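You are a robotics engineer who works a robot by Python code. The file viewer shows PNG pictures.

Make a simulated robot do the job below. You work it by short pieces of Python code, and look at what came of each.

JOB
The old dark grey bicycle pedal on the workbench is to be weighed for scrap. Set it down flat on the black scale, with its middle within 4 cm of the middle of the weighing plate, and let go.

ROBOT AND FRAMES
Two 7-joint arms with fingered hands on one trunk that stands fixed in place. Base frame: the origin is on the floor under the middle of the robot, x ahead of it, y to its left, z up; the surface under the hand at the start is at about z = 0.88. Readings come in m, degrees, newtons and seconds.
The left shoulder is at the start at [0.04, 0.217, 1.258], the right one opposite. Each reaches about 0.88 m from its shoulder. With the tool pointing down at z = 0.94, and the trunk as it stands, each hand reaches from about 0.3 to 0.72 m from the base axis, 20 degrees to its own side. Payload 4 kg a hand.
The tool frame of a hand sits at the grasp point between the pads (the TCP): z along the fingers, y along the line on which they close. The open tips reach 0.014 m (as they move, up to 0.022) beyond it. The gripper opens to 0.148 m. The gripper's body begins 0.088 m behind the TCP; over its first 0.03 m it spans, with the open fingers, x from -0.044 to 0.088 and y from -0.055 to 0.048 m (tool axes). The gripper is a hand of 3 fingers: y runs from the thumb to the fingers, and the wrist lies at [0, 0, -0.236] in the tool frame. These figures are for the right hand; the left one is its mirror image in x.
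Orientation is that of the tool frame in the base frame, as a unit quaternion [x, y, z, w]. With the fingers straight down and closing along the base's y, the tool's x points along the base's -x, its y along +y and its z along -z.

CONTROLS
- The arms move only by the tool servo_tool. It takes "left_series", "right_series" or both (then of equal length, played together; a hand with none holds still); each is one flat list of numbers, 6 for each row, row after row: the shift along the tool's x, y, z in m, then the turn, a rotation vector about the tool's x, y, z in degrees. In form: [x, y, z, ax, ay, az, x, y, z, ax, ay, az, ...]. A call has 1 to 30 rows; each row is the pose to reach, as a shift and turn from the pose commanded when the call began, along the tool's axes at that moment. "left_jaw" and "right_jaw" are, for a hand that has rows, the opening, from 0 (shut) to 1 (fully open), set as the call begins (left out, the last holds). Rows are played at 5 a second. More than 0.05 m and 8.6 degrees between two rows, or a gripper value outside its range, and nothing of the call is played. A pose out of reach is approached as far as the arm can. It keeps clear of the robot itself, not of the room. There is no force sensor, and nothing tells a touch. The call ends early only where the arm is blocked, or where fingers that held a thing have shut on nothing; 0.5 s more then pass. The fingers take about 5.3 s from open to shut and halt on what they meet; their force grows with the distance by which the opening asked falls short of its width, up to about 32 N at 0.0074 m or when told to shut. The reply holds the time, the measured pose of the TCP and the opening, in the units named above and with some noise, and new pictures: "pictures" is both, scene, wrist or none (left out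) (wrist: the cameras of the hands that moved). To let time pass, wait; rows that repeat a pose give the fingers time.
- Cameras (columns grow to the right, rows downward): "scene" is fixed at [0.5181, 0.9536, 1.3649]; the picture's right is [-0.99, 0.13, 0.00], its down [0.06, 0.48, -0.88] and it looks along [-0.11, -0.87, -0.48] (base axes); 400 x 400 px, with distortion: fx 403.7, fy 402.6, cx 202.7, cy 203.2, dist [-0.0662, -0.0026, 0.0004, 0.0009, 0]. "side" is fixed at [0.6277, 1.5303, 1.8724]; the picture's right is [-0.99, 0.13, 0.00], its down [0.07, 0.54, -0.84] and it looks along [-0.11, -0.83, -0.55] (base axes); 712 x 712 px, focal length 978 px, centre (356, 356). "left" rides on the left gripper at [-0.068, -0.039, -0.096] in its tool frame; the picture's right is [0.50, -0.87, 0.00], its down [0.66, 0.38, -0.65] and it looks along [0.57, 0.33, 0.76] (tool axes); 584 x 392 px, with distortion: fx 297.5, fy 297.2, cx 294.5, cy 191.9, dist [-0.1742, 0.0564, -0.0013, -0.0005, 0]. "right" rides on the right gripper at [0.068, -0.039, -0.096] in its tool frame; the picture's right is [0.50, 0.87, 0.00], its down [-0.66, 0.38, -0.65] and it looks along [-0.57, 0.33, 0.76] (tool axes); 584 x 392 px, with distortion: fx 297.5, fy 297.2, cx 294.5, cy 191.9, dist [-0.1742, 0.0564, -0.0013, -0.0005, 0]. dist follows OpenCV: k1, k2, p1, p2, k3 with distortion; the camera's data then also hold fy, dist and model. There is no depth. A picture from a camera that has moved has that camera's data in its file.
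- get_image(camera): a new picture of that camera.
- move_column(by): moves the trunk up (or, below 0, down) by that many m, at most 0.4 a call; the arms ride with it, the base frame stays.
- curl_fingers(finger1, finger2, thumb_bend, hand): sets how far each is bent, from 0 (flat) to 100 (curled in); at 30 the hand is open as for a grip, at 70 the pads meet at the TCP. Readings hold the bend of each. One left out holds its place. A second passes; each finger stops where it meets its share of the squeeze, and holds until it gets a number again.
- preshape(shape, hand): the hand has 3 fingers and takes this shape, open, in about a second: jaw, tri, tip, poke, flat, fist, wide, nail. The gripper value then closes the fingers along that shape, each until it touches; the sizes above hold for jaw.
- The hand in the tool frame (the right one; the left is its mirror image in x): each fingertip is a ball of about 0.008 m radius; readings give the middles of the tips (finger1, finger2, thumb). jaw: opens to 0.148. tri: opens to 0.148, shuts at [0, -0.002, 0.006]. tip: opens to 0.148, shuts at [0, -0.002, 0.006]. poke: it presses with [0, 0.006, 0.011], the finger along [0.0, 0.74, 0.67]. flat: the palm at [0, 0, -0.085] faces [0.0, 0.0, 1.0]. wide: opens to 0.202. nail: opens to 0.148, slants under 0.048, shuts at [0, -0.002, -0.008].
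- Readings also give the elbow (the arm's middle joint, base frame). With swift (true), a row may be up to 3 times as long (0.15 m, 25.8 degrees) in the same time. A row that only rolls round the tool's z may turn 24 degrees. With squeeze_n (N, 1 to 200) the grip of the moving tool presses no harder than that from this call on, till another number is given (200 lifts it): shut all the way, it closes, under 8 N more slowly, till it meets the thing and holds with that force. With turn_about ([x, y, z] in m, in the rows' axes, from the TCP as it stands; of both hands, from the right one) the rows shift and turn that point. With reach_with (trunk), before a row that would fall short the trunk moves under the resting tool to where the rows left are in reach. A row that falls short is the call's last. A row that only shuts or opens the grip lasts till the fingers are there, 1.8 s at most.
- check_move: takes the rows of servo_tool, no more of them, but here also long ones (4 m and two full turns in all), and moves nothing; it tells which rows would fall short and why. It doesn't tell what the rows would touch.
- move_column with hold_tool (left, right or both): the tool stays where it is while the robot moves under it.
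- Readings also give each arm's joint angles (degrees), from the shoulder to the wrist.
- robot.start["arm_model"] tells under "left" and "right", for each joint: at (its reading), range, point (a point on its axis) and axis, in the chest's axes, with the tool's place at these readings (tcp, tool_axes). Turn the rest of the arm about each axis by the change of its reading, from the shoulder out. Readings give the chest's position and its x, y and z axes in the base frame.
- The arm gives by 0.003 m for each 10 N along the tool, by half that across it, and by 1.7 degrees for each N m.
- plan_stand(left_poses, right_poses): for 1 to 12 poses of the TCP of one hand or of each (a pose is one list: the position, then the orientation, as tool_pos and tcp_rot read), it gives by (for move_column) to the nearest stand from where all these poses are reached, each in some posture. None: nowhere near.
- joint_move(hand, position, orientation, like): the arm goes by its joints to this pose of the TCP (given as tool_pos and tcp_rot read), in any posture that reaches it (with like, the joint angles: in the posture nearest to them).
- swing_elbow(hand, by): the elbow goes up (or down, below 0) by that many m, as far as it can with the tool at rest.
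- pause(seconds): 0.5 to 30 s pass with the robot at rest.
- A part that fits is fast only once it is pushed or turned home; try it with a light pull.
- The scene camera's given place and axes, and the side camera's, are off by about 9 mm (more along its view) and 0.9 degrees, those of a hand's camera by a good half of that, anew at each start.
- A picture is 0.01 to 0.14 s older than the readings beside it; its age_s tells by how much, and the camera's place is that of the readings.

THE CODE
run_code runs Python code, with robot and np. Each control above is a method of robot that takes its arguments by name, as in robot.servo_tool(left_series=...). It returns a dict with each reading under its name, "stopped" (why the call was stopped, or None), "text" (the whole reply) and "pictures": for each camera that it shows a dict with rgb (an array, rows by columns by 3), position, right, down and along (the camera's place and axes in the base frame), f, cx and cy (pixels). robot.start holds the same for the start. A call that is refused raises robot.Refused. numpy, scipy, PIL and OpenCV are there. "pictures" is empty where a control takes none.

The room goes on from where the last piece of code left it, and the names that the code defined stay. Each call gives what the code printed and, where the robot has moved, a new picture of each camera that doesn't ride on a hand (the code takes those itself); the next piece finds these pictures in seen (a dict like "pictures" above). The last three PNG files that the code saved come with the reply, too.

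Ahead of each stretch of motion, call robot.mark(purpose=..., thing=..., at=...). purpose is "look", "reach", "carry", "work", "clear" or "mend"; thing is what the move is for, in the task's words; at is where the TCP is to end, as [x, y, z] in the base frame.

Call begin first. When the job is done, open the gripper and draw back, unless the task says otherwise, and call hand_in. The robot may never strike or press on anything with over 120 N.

Request:
begin()

```text
The code runs in /workdir/runs/start0.
time: 0.0
left_tool_pos: [0.4295, 0.2966, 1.0723]
left_tcp_rot: [0.001, 1.0, -0.001, -0.001]
left_gripper_width: 0.148
left_shape: jaw
left_bend: [30.0, 30.0, 30.0]
left_fingertips: [[-0.0706, 0.0408, 0.0056], [0.0718, 0.0414, 0.0062], [0.0002, -0.0824, 0.0056]]
left_joint angles: [95.4, 59.0, -86.8, 116.7, -123.7, 117.7, -71.5]
left_elbow: [0.2541, 0.5128, 1.28]
right_tool_pos: [0.5068, -0.121, 1.1703]
right_tcp_rot: [-0.001, 1.0, -0.001, 0.0]
right_gripper_width: 0.148
right_shape: jaw
right_bend: [30.0, 30.0, 30.0]
right_fingertips: [[0.0713, 0.0407, 0.0057], [-0.0712, 0.0416, 0.0053], [-0.0002, -0.0824, 0.0064]]
right_joint angles: [102.0, 27.2, -80.3, 91.8, -127.0, 131.9, 108.7]
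right_elbow: [0.3704, -0.357, 1.331]
trunk travel left (down, up): [-0.428, 0.078]
chest position: [0.0056, 0.0009, 1.2561]
chest axes: [[1.0, 0.0, -0.0046], [0.0, 1.0, -0.0009], [0.0046, 0.0009, 1.0]]
at 0 s; pictures: scene, side
```

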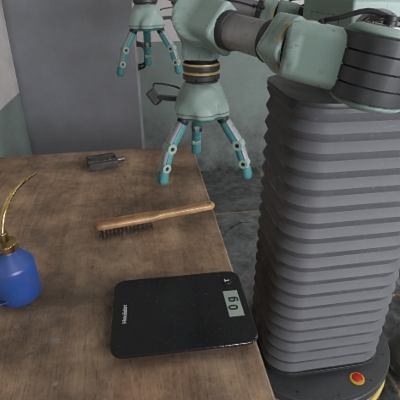

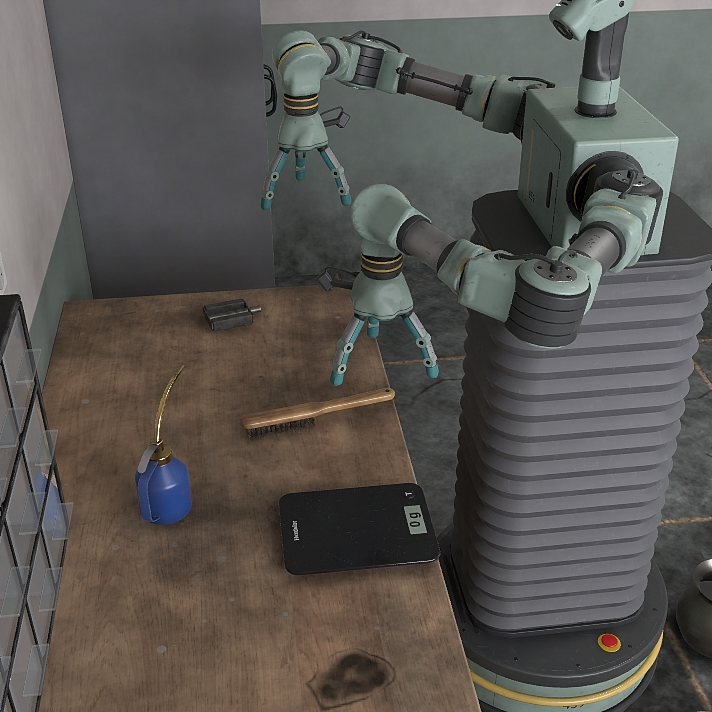

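```python
import numpy as np, cv2
from PIL import Image
print(robot.start.keys())
P=robot.start['pictures']
for k,v in P.items():
    print(k,{a:(b if a!='rgb' else b.shape) for a,b in v.items()})
def crop(img,x0,y0,x1,y1,s,name):
    Image.fromarray(img[y0:y1,x0:x1]).resize(((x1-x0)*s,(y1-y0)*s),Image.BICUBIC).save(name)
crop(P['side']['rgb'],190,280,280,350,10,'a.png')
crop(P['scene']['rgb'],75,135,140,185,14,'b.png')
r=robot.get_image(camera='right')
print({a:(b if a!='rgb' else b.shape) for a,b in r['pictures']['right'].items()})
Image.fromarray(r['pictures']['right']['rgb']).save('c.png')
print(robot.start['arm_model'])
```

```text
dict_keys(['stopped', 'text', 'time', 'left_tool_pos', 'left_tcp_rot', 'left_gripper_width', 'left_shape', 'left_bend', 'left_fingertips', 'left_joint angles', 'left_elbow', 'right_tool_pos', 'right_tcp_rot', 'right_gripper_width', 'right_shape', 'right_bend', 'right_fingertips', 'right_joint angles', 'right_elbow', 'trunk travel left (down, up)', 'chest position', 'chest axes', 'pictures', 'arm_model'])
scene {'position': array([0.5181, 0.9536, 1.3649]), 'right': array([-0.9916,  0.1293,  0.    ]), 'down': array([ 0.0625,  0.4794, -0.8754]), 'along': array([-0.1132, -0.868 , -0.4834]), 'f': 403.7, 'cx': 202.7, 'cy': 203.2, 'fy': 402.6, 'dist': array([-0.0662, -0.0026,  0.0004,  0.0009,  0.    ]), 'model': 'radial', 'age_s': 0.045, 'rgb': (400, 400, 3)}
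right {'position': array([ 0.4407, -0.1612,  1.2666]), 'right': array([-4.993e-01,  8.664e-01,  4.000e-04]), 'down': array([0.6566, 0.3781, 0.6526]), 'along': array([ 0.5654,  0.3261, -0.7577]), 'f': 297.5, 'cx': 294.5, 'cy': 191.9, 'fy': 297.2, 'dist': array([-0.1742,  0.0564, -0.0013, -0.0005,  0.    ]), 'model': 'radial', 'age_s': 0.046, 'rgb': (392, 584, 3)}
left {'position': array([0.4997, 0.2579, 1.1683]), 'right': array([-0.5005, -0.8657,  0.0017]), 'down': array([-0.6547,  0.3798,  0.6536]), 'along': array([-0.5665,  0.326 , -0.7569]), 'f': 297.5, 'cx': 294.5, 'cy': 191.9, 'fy': 297.2, 'dist': array([-0.1742,  0.0564, -0.0013, -0.0005,  0.    ]), 'model': 'radial', 'age_s': 0.025, 'rgb': (392, 584, 3)}
side {'position': array([0.6277, 1.5303, 1.8724]), 'right': array([-0.9918,  0.1276,  0.    ]), 'down': array([ 0.0699,  0.543 , -0.8368]), 'along': array([-0.1068, -0.83  , -0.5475]), 'f': 978.1, 'cx': 356.0, 'cy': 356.0, 'age_s': 0.042, 'rgb': (712, 712, 3)}
{'position': array([ 0.4407, -0.1612,  1.2666]), 'right': array([-4.993e-01,  8.664e-01,  4.000e-04]), 'down': array([0.6566, 0.3781, 0.6526]), 'along': array([ 0.5654,  0.3261, -0.7577]), 'f': 297.5, 'cx': 294.5, 'cy': 191.9, 'fy': 297.2, 'dist': array([-0.1742,  0.0564, -0.0013, -0.0005,  0.    ]), 'model': 'radial', 'age_s': 0.046, 'rgb': (392, 584, 3)}
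{'left': {'at': [95.41, 58.98, -86.81, 116.66, -123.72, 117.66, -71.55], 'range': [[-66.0, 170.0], [-23.0, 147.0], [-147.0, 147.0], [2.0, 144.0], [-164.0, 164.0], [-164.0, 164.0], [-172.0, 172.0]], 'point': [[0.0343, 0.1453, 0.0011], [0.0343, 0.2155, 0.0012], [0.0905, 0.3094, 0.0068], [0.247, 0.513, 0.0243], [0.3189, 0.454, 0.0365], [0.4183, 0.2945, 0.0557], [0.4187, 0.2945, 0.0007]], 'axis': [[0.0, -1.0, -0.0009], [-0.0989, -0.0009, 0.9951], [-0.5128, -0.857, -0.0517], [0.1462, -0.0278, -0.9889], [-0.526, 0.8444, -0.1015], [0.2701, 0.8211, 0.5029], [-0.008, -0.0007, 1.0]], 'slides': [False, False, False, False, False, False, False], 'tcp': [0.4202, 0.2947, -0.1799], 'tool_axes': [[-1.0, 0.0, -0.008], [0.0, 1.0, 0.0007], [0.008, 0.0007, -1.0]]}, 'right': {'at': [101.96, 27.2, -80.26, 91.84, -126.95, 131.95, 108.74], 'range': [[-66.0, 170.0], [-23.0, 147.0], [-147.0, 147.0], [2.0, 144.0], [-164.0, 164.0], [-164.0, 164.0], [-172.0, 172.0]], 'point': [[0.0343, -0.1475, 0.0009], [0.0343, -0.2177, 0.0008], [0.1295, -0.2678, 0.0214], [0.3639, -0.3583, 0.0773], [0.4239, -0.2921, 0.1059], [0.495, -0.1239, 0.1541], [0.4954, -0.1238, 0.0991]], 'axis': [[0.0, -1.0, -0.0009], [0.2117, 0.0009, -0.9773], [0.8692, -0.4573, 0.1879], [-0.2843, -0.1513, 0.9467], [0.3764, 0.8906, 0.2554], [-0.2739, 0.8211, -0.5008], [0.0075, 0.0017, -1.0]], 'slides': [False, False, False, False, False, False, False], 'tcp': [0.4967, -0.1235, -0.0816], 'tool_axes': [[-1.0, 0.0006, -0.0075], [0.0006, 1.0, 0.0017], [0.0075, 0.0017, -1.0]]}}
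at 0 s; pictures: a.png, b.png, c.png
```

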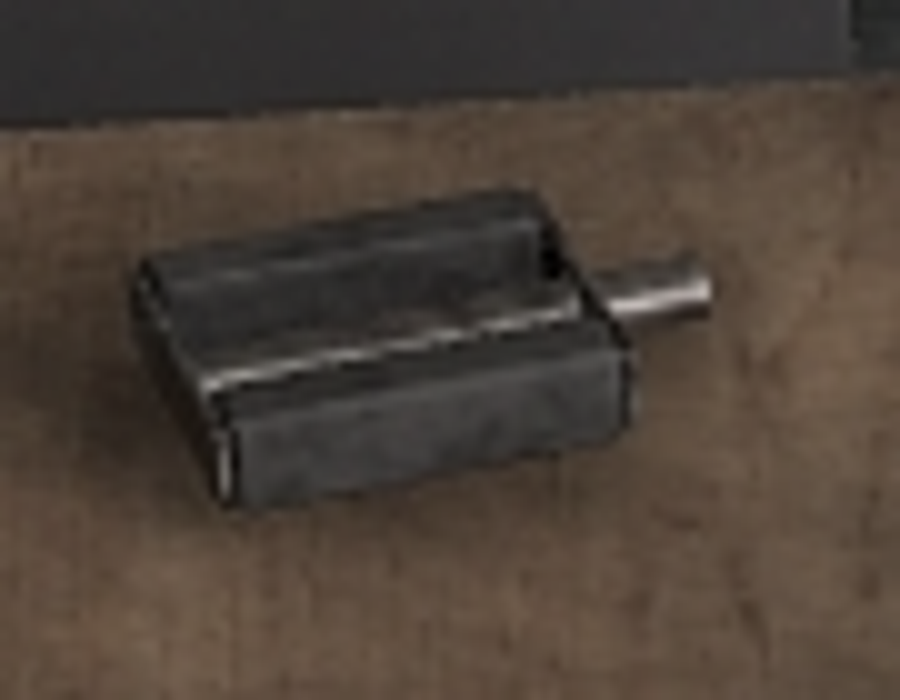

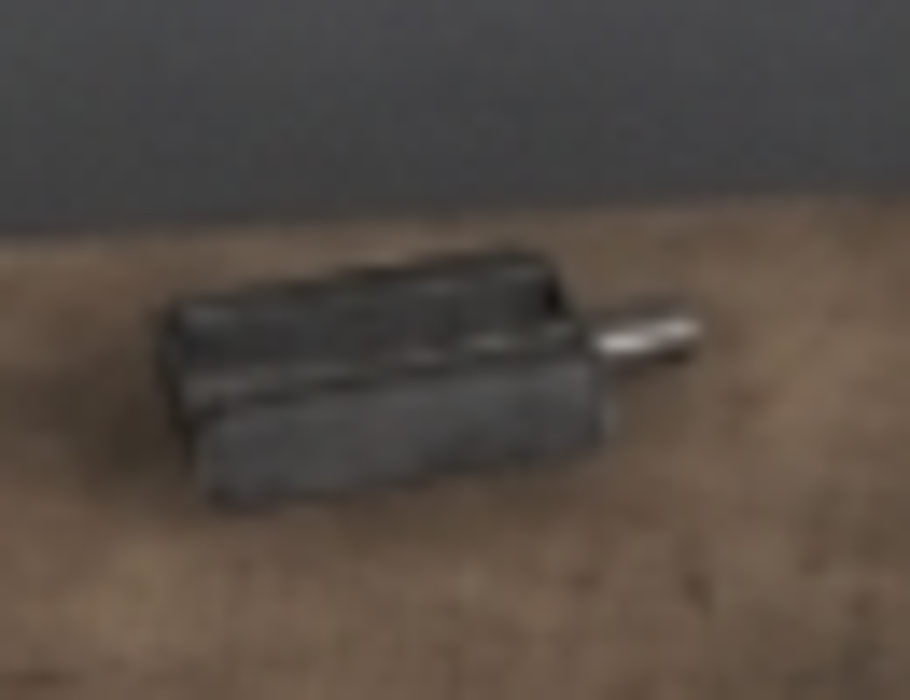

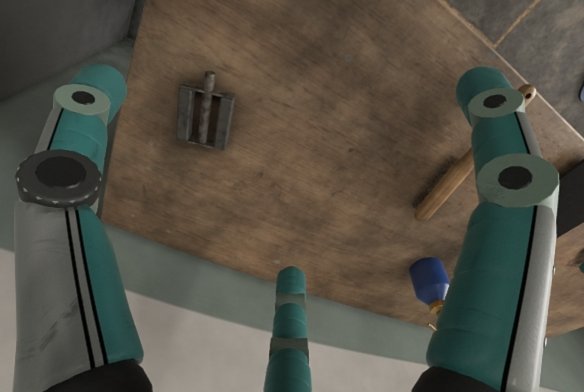

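```python
R0=r['pictures']['right']
crop(R0['rgb'],165,60,250,160,10,'a.png')
crop(P['side']['rgb'],265,470,455,590,5,'b.png')
Image.fromarray(P['left']['rgb']).resize((1168,784),Image.BICUBIC).save('c.png')
```

```text
at 0 s; pictures: a.png, b.png, c.png
```

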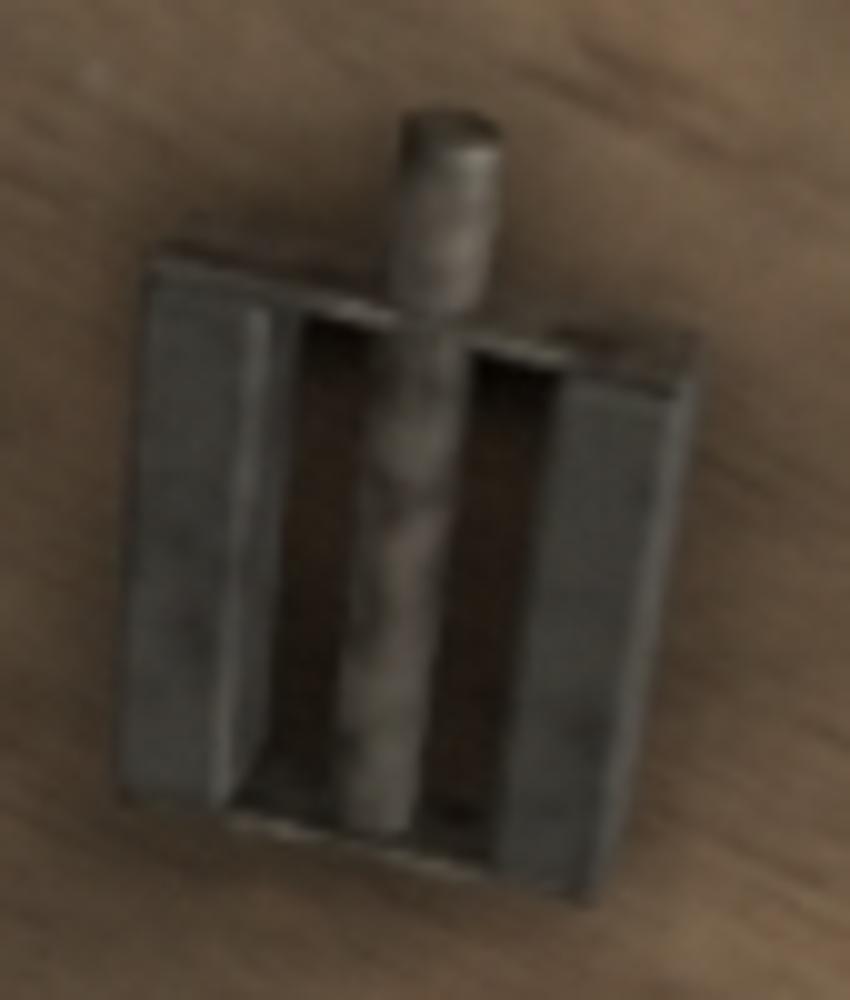

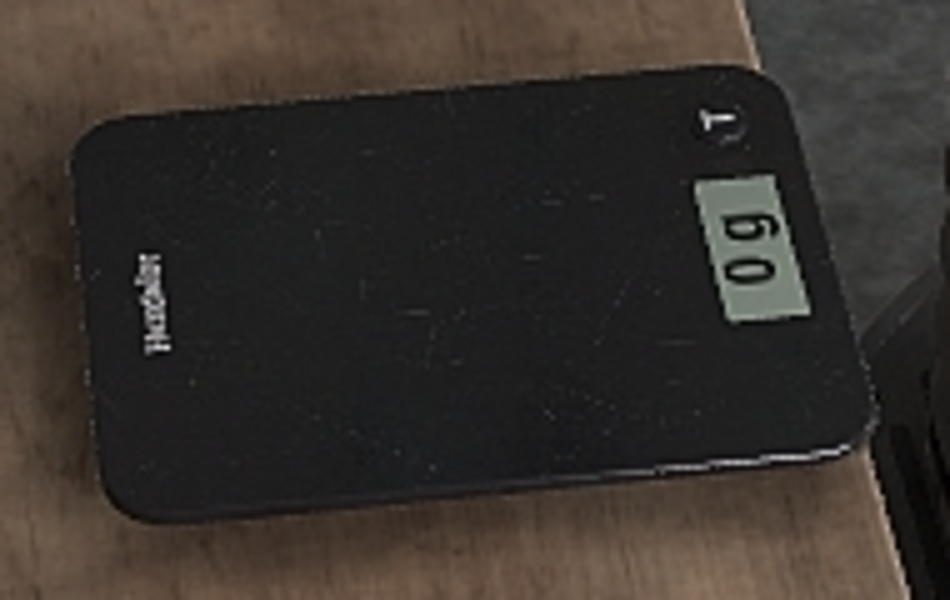

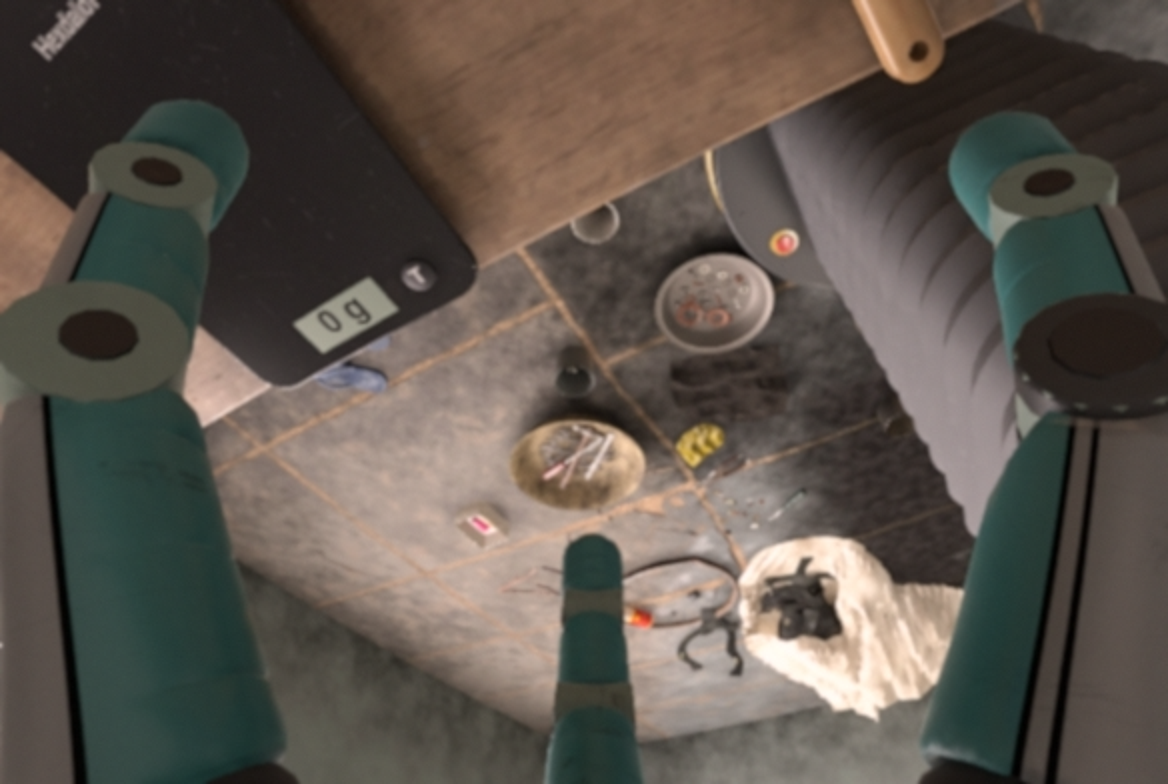

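```python
def K(c): return np.array([[c['f'],0,c['cx']],[0,c.get('fy',c['f']),c['cy']],[0,0,1.]])
def D(c): return np.array(c.get('dist',np.zeros(5)),float)
def Rm(c): return np.array([c['right'],c['down'],c['along']])
def ray(c,uv):
    p=cv2.undistortPointsIter(np.array([[uv]],float),K(c),D(c),None,None,(3,100,1e-9))[0,0]
    d=Rm(c).T@np.array([p[0],p[1],1]); return np.array(c['position']),d/np.linalg.norm(d)
def onz(c,uv,z):
    o,d=ray(c,uv); return o+d*(z-o[2])/d[2]
def proj(c,X):
    X=np.atleast_2d(X).astype(float); Y=(X-np.array(c['position']))@Rm(c).T
    return cv2.projectPoints(Y,np.zeros(3),np.zeros(3),K(c),D(c))[0][:,0]
def tri(obs):
    A=np.zeros((3,3));b=np.zeros(3)
    for c,uv in obs:
        o,d=ray(c,uv);M=np.eye(3)-np.outer(d,d);A+=M;b+=M@o
    X=np.linalg.solve(A,b)
    return X,[np.round(proj(c,X)[0]-uv,1) for c,uv in obs]
np.set_printoptions(precision=4,suppress=True)
S,C,L=P['side'],P['scene'],P['left']
fr=lambda x,y:(165+x/10-.5,60+y/10-.5)
fs=lambda x,y:(190+x/10-.5,280+y/10-.5)
fc=lambda x,y:(75+x/14-.5,135+y/14-.5)
pts={'nearR':(fr(150,260),fs(530,188),fc(540,255)),
'nearL':(fr(690,380),fs(630,348),fc(605,360)),
'farL':(fr(592,905),fs(222,425),fc(200,420)),
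'farR':(fr(118,795),fs(135,262),fc(165,305)),
'tip':(fr(452,135),fs(708,287),fc(700,328))}
for k,(a,b,c) in pts.items():
    print(k,tri([(R0,a),(S,b),(C,c)]),onz(R0,a,.905))
# scale
gs=lambda x,y:(265+x/5-.5,470+y/5-.5)
gl=lambda x,y:(x/2-.5,y/2-.5)
for k,(a,b,c) in {'T':(gl(417,277),gs(722,122),(227,282)),'d1':(gl(368,278),gs(694,182),(222.5,291.5)),'d2':(gl(398,310),gs(774,176),(238,290)),'d3':(gl(324,353),gs(810,316),(244.5,315)),'d4':(gl(294,323),gs(729,322),(229,317))}.items():
    print(k,tri([(L,a),(S,b),(C,c)]))
print('hole',tri([(L,gl(919,50)),(S,(389,393.5)),(C,(211,204.5))]))
for z in(.89,.9):
  print([onz(S,gs(*p),z) for p in [(62,122),(780,60),(890,445),(100,522)]])
crop(C['rgb'],100,260,270,370,6,'a.png')
```

```text
nearR (array([ 0.6377, -0.2213,  0.8928]), [array([0.9, 2.4]), array([-1.3, -6.6]), array([1.6, 4.2])]) [ 0.6288 -0.2214  0.905 ]
nearL (array([ 0.6193, -0.1512,  0.8951]), [array([0.2, 3. ]), array([-0.9, -6.8]), array([1.7, 4.7])]) [ 0.611  -0.1533  0.905 ]
farL (array([ 0.7008, -0.1313,  0.8955]), [array([0.9, 1.6]), array([-1.7, -6.9]), array([1.6, 4.6])]) [ 0.6923 -0.1343  0.905 ]
farR (array([ 0.7174, -0.2008,  0.8939]), [array([1.4, 1.1]), array([-1.4, -6.9]), array([1.2, 4.3])]) [ 0.7084 -0.2019  0.905 ]
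tip (array([ 0.6038, -0.1915,  0.8855]), [array([1.7, 1.1]), array([-1.5, -7.2]), array([1.1, 4.4])]) [ 0.5953 -0.1923  0.905 ]
T (array([0.4053, 0.4183, 0.8941]), [array([0.7, 1.3]), array([-1. , -6.4]), array([0.1, 5.8])])
d1 (array([0.4181, 0.4424, 0.8936]), [array([1.2, 1.8]), array([-1.1, -6.9]), array([-0.3,  6.4])])
d2 (array([0.3928, 0.4423, 0.8933]), [array([1.4, 2.2]), array([-0.4, -7. ]), array([-1.2,  6.7])])
d3 (array([0.3938, 0.5025, 0.8935]), [array([1.4, 1.5]), array([-0.7, -7.4]), array([-0.6,  7.4])])
d4 (array([0.4184, 0.5023, 0.8931]), [array([1.8, 2. ]), array([-1.4, -7. ]), array([-0.5,  7. ])])
hole (array([0.3946, 0.16  , 0.9038]), [array([-3.3,  0.8]), array([-0.5, -8.5]), array([0.3, 5.4])])
[array([0.603 , 0.4028, 0.89  ]), array([0.3828, 0.4023, 0.89  ]), array([0.3823, 0.5676, 0.89  ]), array([0.6026, 0.5687, 0.89  ])]
[array([0.6032, 0.4143, 0.9   ]), array([0.3853, 0.4138, 0.9   ]), array([0.3848, 0.5774, 0.9   ]), array([0.6029, 0.5785, 0.9   ])]
at 0 s; pictures: a.png
```

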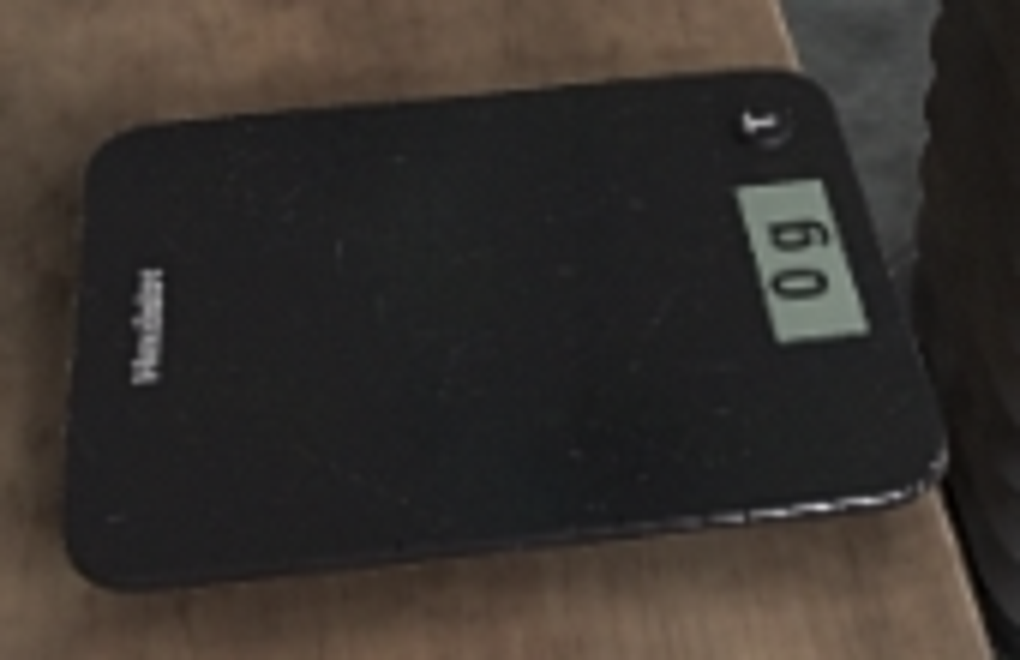

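```python
crop(S['rgb'],250,140,365,220,8,'a.png')
crop(S['rgb'],320,310,450,395,8,'b.png')
crop(C['rgb'],105,30,265,195,6,'c.png')
from scipy.spatial.transform import Rotation as Rot
st=robot.start
tips={}
for h in('left','right'):
    Rr=Rot.from_quat(st[h+'_tcp_rot']);tips[h]=np.array(st[h+'_tool_pos'])+Rr.apply(np.array(st[h+'_fingertips']))
    print(h,tips[h],proj(S,tips[h]),proj(C,tips[h]),proj(P[h],tips[h]),sep='\n')
```

```text
left
[[0.5002 0.3372 1.0665]
 [0.3578 0.3381 1.0662]
 [0.4291 0.2142 1.0669]]
[[338.5718 367.9491]
 [433.4544 361.6588]
 [374.2531 321.7377]]
[[166.0498 182.3249]
 [248.6655 178.0583]
 [198.9682 153.1167]]
[[110.3196  93.9371]
 [296.7223 281.8651]
 [487.6696  94.5978]]
right
[[ 0.4354 -0.0805  1.1645]
 [ 0.5779 -0.0793  1.1649]
 [ 0.5072 -0.2034  1.1641]]
[[347.689  190.244 ]
 [267.727  194.4814]
 [301.9423 166.1419]]
[[182.0963  73.6547]
 [124.6103  75.398 ]
 [152.4246  65.9456]]
[[489.1631  85.5638]
 [298.4124 280.0827]
 [107.194   86.5336]]
at 0 s; pictures: a.png, b.png, c.png
```

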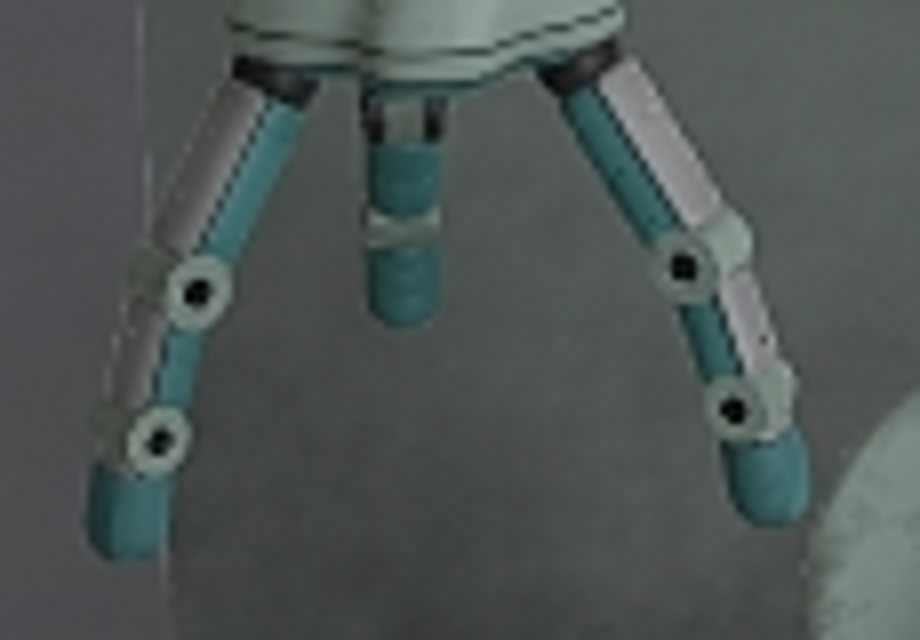

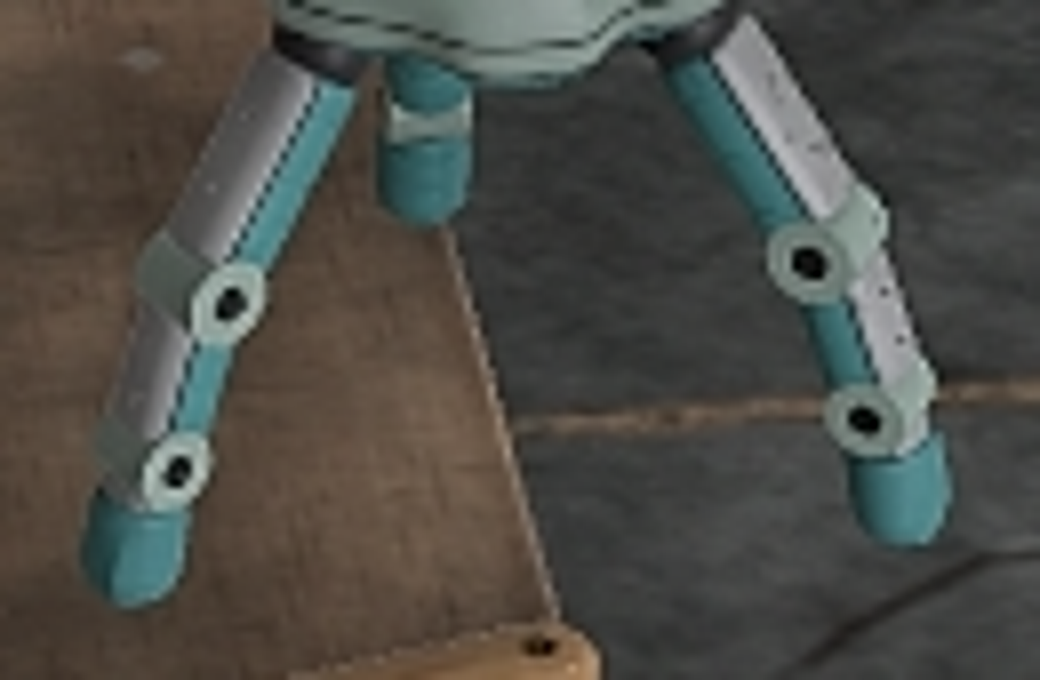

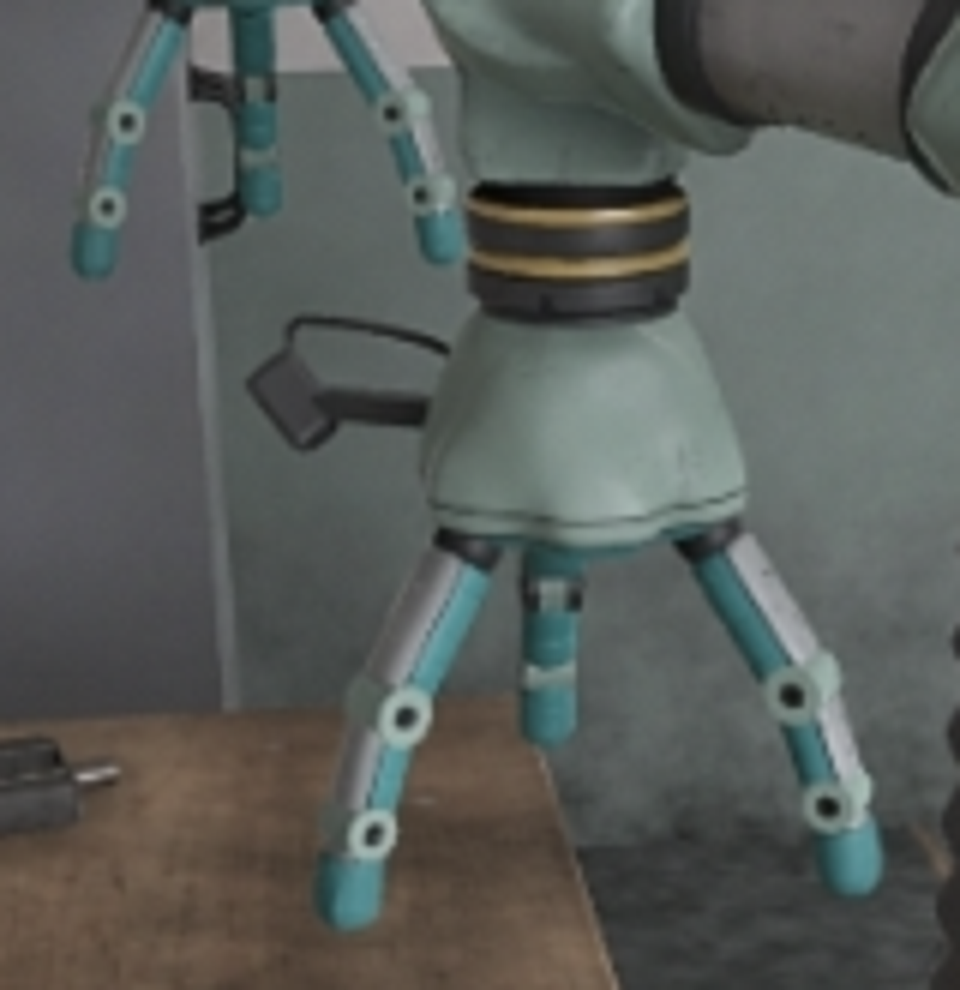

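```python
from scipy.optimize import least_squares
def adj(c,p):
    c2=dict(c);Rr=Rot.from_rotvec(p[3:]).as_matrix()@Rm(c)   # in camera axes
    c2['right'],c2['down'],c2['along']=Rr;c2['position']=np.array(c['position'])+Rm(c).T@p[:3];return c2
a=lambda x,y:(250+x/8-.5,140+y/8-.5);b=lambda x,y:(320+x/8-.5,310+y/8-.5);c=lambda x,y:(105+x/6-.5,30+y/6-.5)
known=[('S',S,tips['right'][0],a(770,492)),('S',S,tips['right'][1],a(126,526)),('S',S,tips['right'][2],a(403,296)),
('S',S,tips['left'][0],b(131,562)),('S',S,tips['left'][1],b(903,503)),('S',S,tips['left'][2],b(425,184)),
('C',C,tips['right'][0],c(441,246)),('C',C,tips['right'][1],c(93,258)),('C',C,tips['right'][2],c(262,198)),
('C',C,tips['left'][0],c(348,900)),('C',C,tips['left'][1],c(852,866)),('C',C,tips['left'][2],c(548,721))]
obs={k:[('R',R0,v[0]),('S',S,v[1]),('C',C,v[2])] for k,v in pts.items()}
gc=lambda x,y:(100+x/6-.5,260+y/6-.5)
for k,(u,v,w) in {'T':(gl(417,277),gs(722,122),gc(762,122)),'d1':(gl(368,278),gs(694,182),gc(735,187)),'d2':(gl(398,310),gs(774,176),gc(822,180)),'d3':(gl(324,353),gs(810,316),gc(869,333)),'d4':(gl(294,323),gs(729,322),gc(778,342)),'H':(gl(44,50),gs(158,350),gc(146,380))}.items():
    obs[k]=[('L',L,u),('S',S,v),('C',C,w)]
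obs['hole']=[('L',L,gl(919,50)),('S',S,b(540,646))]
def BA(obs,known):
    cams=['S','C','L','R'];names=list(obs)
    X0=np.array([tri([(c,u) for _,c,u in obs[k]])[0] for k in names])
    def res(x):
        cp={n:x[6*i:6*i+6] for i,n in enumerate(cams)};X=x[24:].reshape(-1,3);r=[]
        for n in cams:
            s=1 if n in'SC' else .55
            r+=list(cp[n][:3]/(s*np.array([.005,.005,.008])))+list(cp[n][3:]/(s*np.radians(.55)))
        for n,c,Xk,u in known: r+=list((proj(adj(c,cp[n]),Xk)[0]-u)/.8)
        for k,Xk in zip(names,X):
            for n,c,u in obs[k]: r+=list((proj(adj(c,cp[n]),Xk)[0]-u)/.7)
        return np.array(r)
    s=least_squares(res,np.r_[np.zeros(24),X0.ravel()],x_scale=.01)
    sd=np.sqrt(np.diag(np.linalg.inv(s.jac.T@s.jac)))
    print('cost',s.cost,len(s.fun))
    cp={n:s.x[6*i:6*i+6] for i,n in enumerate(cams)}
    for n in cams: print(n,cp[n][:3],np.degrees(cp[n][3:]))
    X=dict(zip(names,s.x[24:].reshape(-1,3)))
    for i,k in enumerate(names): print(k,X[k],sd[24+3*i:27+3*i])
    return cp,X
cp,X=BA(obs,known)
S2,C2,L2,R2=adj(S,cp['S']),adj(C,cp['C']),adj(L,cp['L']),adj(R0,cp['R'])
z=np.mean([X[k][2] for k in('d1','d2','d3','d4','H')])
print([onz(S2,gs(*p),z) for p in [(62,122),(780,60),(890,445),(100,522)]])
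print([onz(C2,gc(*p),z) for p in [(88,130),(822,65),(962,485),(60,585)]])
# bottom corners of the pedal
for k,uv in(('nearL',fs(630,432)),('farL',fs(228,508))):
    for h in(.018,.022,.026): print(k,h,proj(S2,X[k]-[0,0,h]),uv)
```

```text
cost 11.546368961993613 118
S [ 0.0012 -0.0036  0.0055] [-0.5129 -0.0493 -0.1922]
C [0.0002 0.0028 0.0054] [ 0.238  -0.3551 -0.5987]
L [0.0012 0.0023 0.007 ] [ 0.2426 -0.2566  0.2546]
R [ 0.0002 -0.0003 -0.0014] [-0.0267  0.0143 -0.0774]
nearR [ 0.6304 -0.2228  0.9003] [0.0014 0.0039 0.0026]
nearL [ 0.6123 -0.1538  0.9017] [0.0013 0.0034 0.0024]
farL [ 0.6934 -0.1346  0.9024] [0.0015 0.0035 0.0024]
farR [ 0.7099 -0.203   0.9014] [0.0016 0.0039 0.0025]
tip [ 0.5981 -0.1936  0.8929] [0.0014 0.0037 0.0026]
T [0.4022 0.4141 0.9009] [0.0012 0.0025 0.0023]
d1 [0.4148 0.4381 0.8992] [0.0011 0.0025 0.0023]
d2 [0.3905 0.4382 0.8985] [0.0012 0.0025 0.0024]
d3 [0.3905 0.4978 0.8977] [0.0012 0.0025 0.0024]
d4 [0.4148 0.4974 0.8977] [0.0012 0.0025 0.0024]
H [0.5783 0.4864 0.8969] [0.0013 0.0024 0.0024]
hole [0.3958 0.167  0.9208] [0.0015 0.0043 0.0037]
[array([0.5991, 0.3848, 0.898 ]), array([0.3785, 0.3851, 0.898 ]), array([0.3788, 0.5523, 0.898 ]), array([0.5992, 0.5526, 0.898 ])]
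[array([0.5975, 0.3854, 0.898 ]), array([0.379 , 0.3867, 0.898 ]), array([0.3796, 0.5518, 0.898 ]), array([0.5966, 0.5515, 0.898 ])]
nearL 0.018 [[253.5437 322.3881]] (252.5, 322.7)
nearL 0.022 [[253.6627 324.1248]] (252.5, 322.7)
nearL 0.026 [[253.7813 325.8576]] (252.5, 322.7)
farL 0.018 [[212.3221 329.9001]] (212.3, 330.3)
farL 0.022 [[212.4892 331.6512]] (212.3, 330.3)
farL 0.026 [[212.6559 333.3983]] (212.3, 330.3)
at 0 s; pictures: none, as the robot has not moved
```

```python
def Rdown(yaw):  # yaw = heading of tool y in the base frame
    y=np.array([np.cos(np.radians(yaw)),np.sin(np.radians(yaw)),0]);z=np.array([0,0,-1.]);return Rot.from_matrix(np.c_[np.cross(y,z),y,z])
pose=lambda p,yaw:[float(v) for v in list(p)+list(Rdown(yaw).as_quat())]
ped=np.mean([X[k] for k in('nearR','nearL','farL','farR')],0)
ax=(X['farL']+X['farR']-X['nearL']-X['nearR'])/2; yaw0=180+np.degrees(np.arctan2(ax[1],ax[0]));print(ped,yaw0)
G=[ped[0],ped[1],.905];M=[.53,0,.905];T=[.5,.469,.923]
for n,kw in {'R pedal':dict(right_poses=[pose(G,yaw0)]),'R scale':dict(right_poses=[pose(T,yaw0)]),'L pedal':dict(left_poses=[pose(G,yaw0)]),'L mid+scale':dict(left_poses=[pose(M,180),pose(T,180)]),'R pedal+mid':dict(right_poses=[pose(G,yaw0),pose(M,180)])}.items():
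    try: print(n,robot.plan_stand(**kw)['text'])
    except robot.Refused as e: print(n,'refused',e)
print('bench right edge',[onz(R2,u,.88) for u in[(143,10),(110,170)]],[onz(S2,u,.88) for u in[(66,302),(350,286),(440,560)]])
print('cabinet foot',[onz(R2,u,0) for u in[(128,38),(60,72),(5,98)]])
print('brush',[onz(S2,u,.915) for u in[(244,423),(393,394)]],onz(S2,(250,438),.88),'can',onz(S2,(166,512),.88))
```

```text
[ 0.6615 -0.1785  0.9014] 193.68077446424846
R pedal by: None
R scale by: None
L pedal by: None
L mid+scale by: -0.1
R pedal+mid by: None
bench right edge [array([ 0.5688, -0.297 ,  0.88  ]), array([ 0.8436, -0.2951,  0.88  ])] [array([ 0.9915, -0.2942,  0.88  ]), array([ 0.4035, -0.2837,  0.88  ]), array([0.3783, 0.5368, 0.88  ])]
cabinet foot [array([ 0.9978, -0.6365,  0.    ]), array([ 1.2922, -0.9037,  0.    ]), array([ 1.567 , -1.1561,  0.    ])]
brush [array([0.642, 0.221, 0.915]), array([0.3866, 0.1716, 0.915 ])] [0.6341 0.2166 0.88  ] can [0.7668 0.3829 0.88  ]
at 0 s; pictures: scene, side
```

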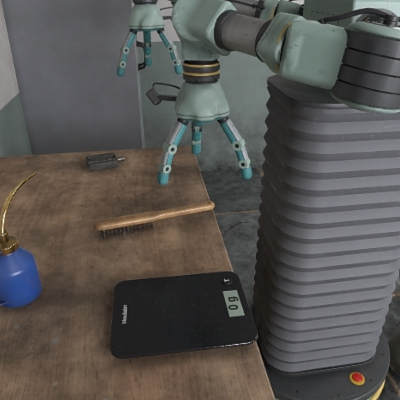

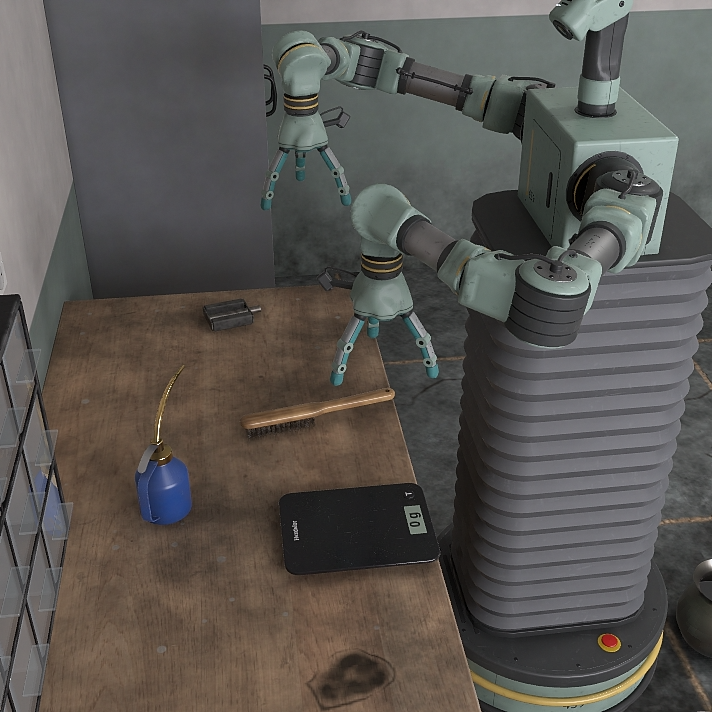

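```python
from scipy.spatial.transform import Slerp
cmd={h:(np.array(st[h+'_tool_pos']),Rot.from_quat(st[h+'_tcp_rot'])) for h in('left','right')}
def rows(h,poses):
    p0,R0_=cmd[h];out=[]
    for p,Rr in poses: out+=list(R0_.inv().apply(np.array(p)-p0))+list((R0_.inv()*Rr).as_rotvec(degrees=True))
    return [float(v) for v in out]
def chk(h,poses):
    try: return robot.check_move(**{h+'_series':rows(h,poses)})['text']
    except robot.Refused as e: return 'refused '+str(e)
print(chk('right',[([G[0],G[1],.99],Rdown(yaw0)),(G,Rdown(yaw0))]))
print(chk('right',[([G[0],G[1],.99],Rdown(90)),(G,Rdown(90))]))
for dx in(.01,.02,.04):
    print(dx,chk('right',[([G[0]-dx,G[1],.99],Rdown(yaw0)),([G[0]-dx,G[1],G[2]],Rdown(yaw0))]),robot.plan_stand(right_poses=[pose([G[0]-dx,G[1],G[2]],yaw0)])['text'])
print(chk('left',[([.53,0,.99],Rdown(180)),(M,Rdown(180)),([.53,0,1.02],Rdown(180)),([.5,.469,1.02],Rdown(180)),(T,Rdown(180))]))
```

```text
every row is in reach
right fingertips at the last pose, as now bent (base frame): [[0.637, -0.258, 0.9], [0.604, -0.12, 0.9], [0.74, -0.16, 0.9]]
every row is in reach
right fingertips at the last pose, as now bent (base frame): [[0.589, -0.138, 0.9], [0.731, -0.139, 0.9], [0.66, -0.262, 0.9]]
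0.01 every row is in reach
right fingertips at the last pose, as now bent (base frame): [[0.627, -0.258, 0.9], [0.594, -0.12, 0.9], [0.73, -0.16, 0.9]] by: -0.1
0.02 every row is in reach
right fingertips at the last pose, as now bent (base frame): [[0.617, -0.258, 0.9], [0.584, -0.12, 0.9], [0.72, -0.16, 0.9]] by: -0.1
0.04 every row is in reach
right fingertips at the last pose, as now bent (base frame): [[0.597, -0.258, 0.9], [0.564, -0.12, 0.9], [0.7, -0.16, 0.9]] by: -0.1
every row is in reach
left fingertips at the last pose, as now bent (base frame): [[0.458, 0.539, 0.918], [0.458, 0.397, 0.918], [0.581, 0.469, 0.919]]
at 0 s; pictures: scene, side
```

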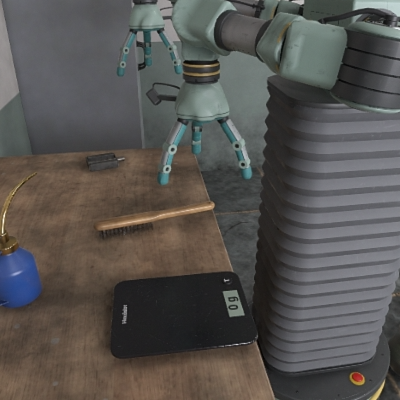

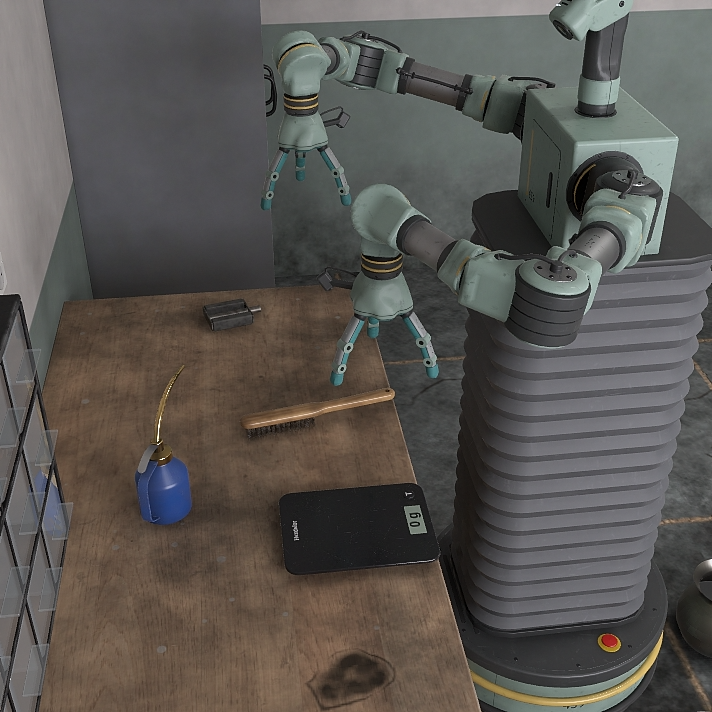

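```python
from scipy.special import comb
def ease(n):
    t=np.arange(1,n+1)/n; return .5-.5*np.cos(np.pi*t)
def bez(h,ctrl,Rend,n,rs=(0,1)):
    p0,R0_=cmd[h];Pn=np.array([p0]+[np.array(c,float) for c in ctrl]);k=len(Pn)-1
    sl=Slerp([0,1],Rot.concatenate([R0_,Rend]));out=[]
    for s in ease(n):
        w=np.array([comb(k,i)*s**i*(1-s)**(k-i) for i in range(k+1)])
        out.append((w@Pn,sl(float(np.clip((s-rs[0])/(rs[1]-rs[0]),0,1)))))
    return out
def steps(h,poses):
    q=[cmd[h]]+poses
    return max(np.linalg.norm(np.array(a[0])-b[0]) for a,b in zip(q,q[1:])),max(np.degrees((a[1].inv()*b[1]).magnitude()) for a,b in zip(q,q[1:]))
def go(paths,**kw):
    for h,p in paths.items(): kw[h+'_series']=rows(h,p)
    r=robot.servo_tool(**kw)
    for h,p in paths.items():
        cmd[h]=(np.array(p[-1][0],float),p[-1][1]) if not r['stopped'] else (np.array(r[h+'_tool_pos']),Rot.from_quat(r[h+'_tcp_rot']))
    print(r['stopped'],r['text']);return r
H=[G[0],G[1],.97]
p=bez('right',[[G[0],G[1],1.08],H],Rdown(yaw0),20);print(steps('right',p),chk('right',p))
robot.mark(purpose='reach',thing='bicycle pedal',at=[float(v) for v in G])
r=go({'right':p},right_jaw=.8,pictures='wrist')
R1=robot.get_image(camera='right')['pictures']['right']
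Image.fromarray(R1['rgb']).resize((1168,784),Image.BICUBIC).save('a.png')
```

```text
(np.float64(0.0216424988056277), np.float64(8.100663741247939)) every row is in reach
right fingertips at the last pose, as now bent (base frame): [[0.637, -0.258, 0.965], [0.604, -0.12, 0.965], [0.74, -0.161, 0.965]]
None time: 5.2
left_tool_pos: [0.4296, 0.2968, 1.0724]
left_tcp_rot: [0.001, 1.0, -0.001, -0.001]
left_gripper_width: 0.148
left_shape: jaw
left_bend: [30.0, 30.0, 30.0]
left_fingertips: [[-0.0706, 0.0408, 0.0056], [0.0718, 0.0414, 0.0062], [0.0002, -0.0824, 0.0056]]
left_joint angles: [95.4, 59.0, -86.8, 116.7, -123.6, 117.7, -71.6]
left_elbow: [0.2541, 0.5128, 1.28]
right_tool_pos: [0.6595, -0.1798, 0.9708]
right_tcp_rot: [0.786, -0.619, -0.002, 0.002]
right_gripper_width: 0.1163
right_shape: jaw
right_bend: [38.0, 38.0, 39.0]
right_fingertips: [[0.0578, 0.0329, 0.006], [-0.0574, 0.0325, 0.0051], [-0.0004, -0.067, 0.0061]]
right_joint angles: [88.3, 15.8, -98.2, 44.9, -115.5, 99.5, -15.4]
right_elbow: [0.4016, -0.2887, 1.2452]
right joints allow a turn about the tool's z of: [200.0, -150.0]
trunk travel left (down, up): [-0.428, 0.078]
chest position: [0.0061, 0.0009, 1.2561]
chest axes: [[1.0, 0.0, -0.0049], [0.0, 1.0, -0.0008], [0.0049, 0.0008, 1.0]]
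at 5 s; pictures: scene, side, a.png
```

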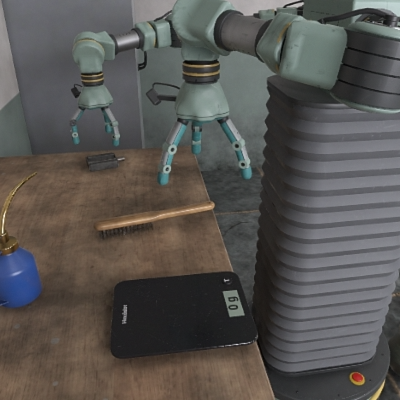

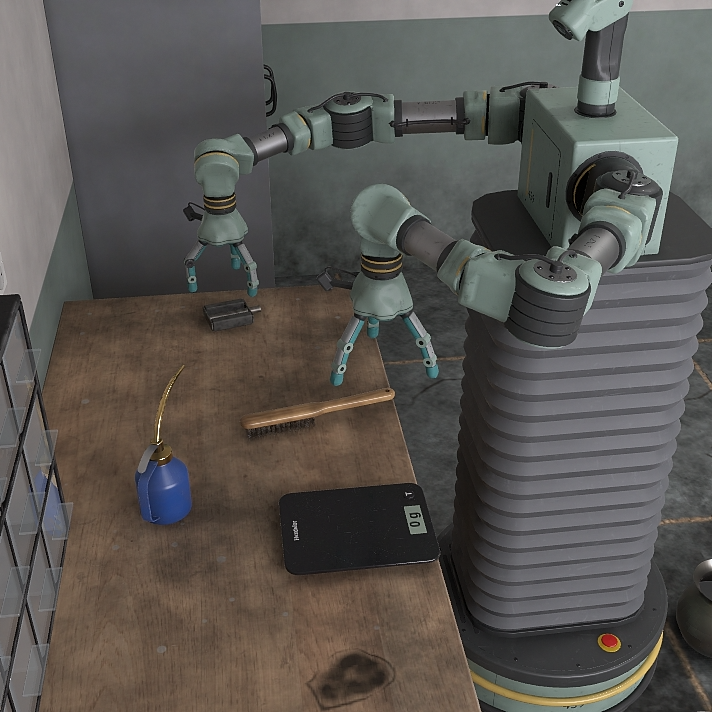

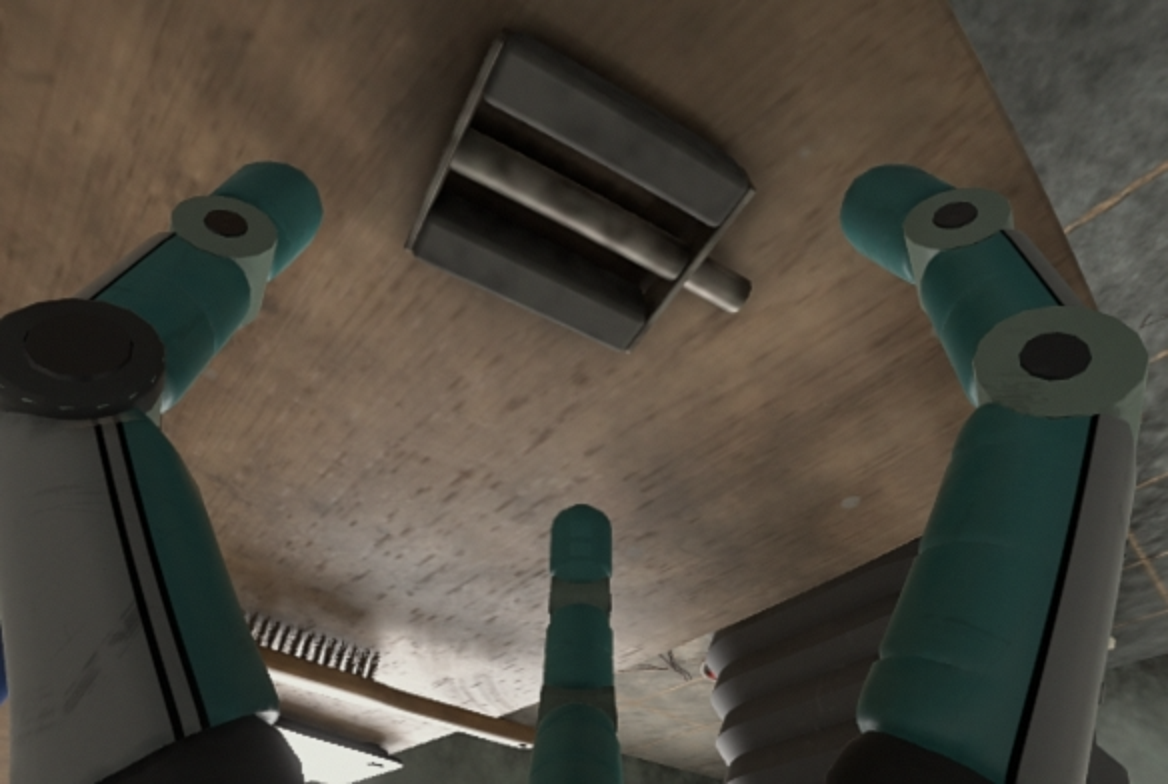

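```python
for k,u in {'farR':(503,33),'nearR':(755,190),'nearL':(628,352),'farL':(406,247),'tip':(741,297)}.items():
    obs[k]=obs[k][:3]+[('R',R1,gl(*u))]
obs['spot']=[('R',R1,gl(806,153)),('R',R0,fr(95,74))]
obs['spot2']=[('R',R1,gl(850,502)),('S',S,b(140,58)),('C',C,c(425,800))]
cp,X=BA(obs,known)
ped=np.mean([X[k] for k in('nearR','nearL','farL','farR')],0)
ax=(X['farL']+X['farR']-X['nearL']-X['nearR'])/2;print(ped,180+np.degrees(np.arctan2(ax[1],ax[0])),np.linalg.norm(ax),np.linalg.norm(X['farL']-X['farR']))
img=np.clip(255*(R1['rgb']/255.)**.6,0,255).astype(np.uint8)
crop(img,190,5,390,190,5,'a.png')
```

```text
cost 14.942786646257842 138
S [ 0.0026 -0.0049  0.0034] [-0.4595  0.0072 -0.2257]
C [0.001  0.0026 0.0042] [ 0.2703 -0.2916 -0.6399]
L [0.0011 0.0022 0.0069] [ 0.2388 -0.2553  0.2784]
R [ 0.0013  0.0017 -0.0005] [-0.0925  0.0444 -0.0918]
nearR [ 0.6306 -0.2204  0.902 ] [0.0009 0.0012 0.0015]
nearL [ 0.6139 -0.152   0.9016] [0.0008 0.0009 0.0014]
farL [ 0.6947 -0.1338  0.9021] [0.0008 0.0009 0.0014]
farR [ 0.711  -0.2023  0.9013] [0.0009 0.0011 0.0017]
tip [ 0.5986 -0.1921  0.894 ] [0.0009 0.001  0.0015]
T [0.4023 0.4144 0.9006] [0.0011 0.0025 0.0023]
d1 [0.4149 0.4384 0.8989] [0.0011 0.0025 0.0023]
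d2 [0.3906 0.4385 0.8982] [0.0012 0.0025 0.0024]
d3 [0.3906 0.4982 0.8974] [0.0012 0.0025 0.0024]
d4 [0.4149 0.4978 0.8974] [0.0012 0.0025 0.0024]
H [0.5787 0.4868 0.8967] [0.0012 0.0024 0.0024]
hole [0.396  0.1668 0.9203] [0.0015 0.0043 0.0037]
spot [ 0.6192 -0.2383  0.8826] [0.001  0.0012 0.0018]
spot2 [ 0.4467 -0.1541  0.8827] [0.0012 0.0014 0.0015]
[ 0.6626 -0.1771  0.9017] 192.71945495075883 0.08264454888285928 0.07041626382755223
at 5 s; pictures: a.png
```

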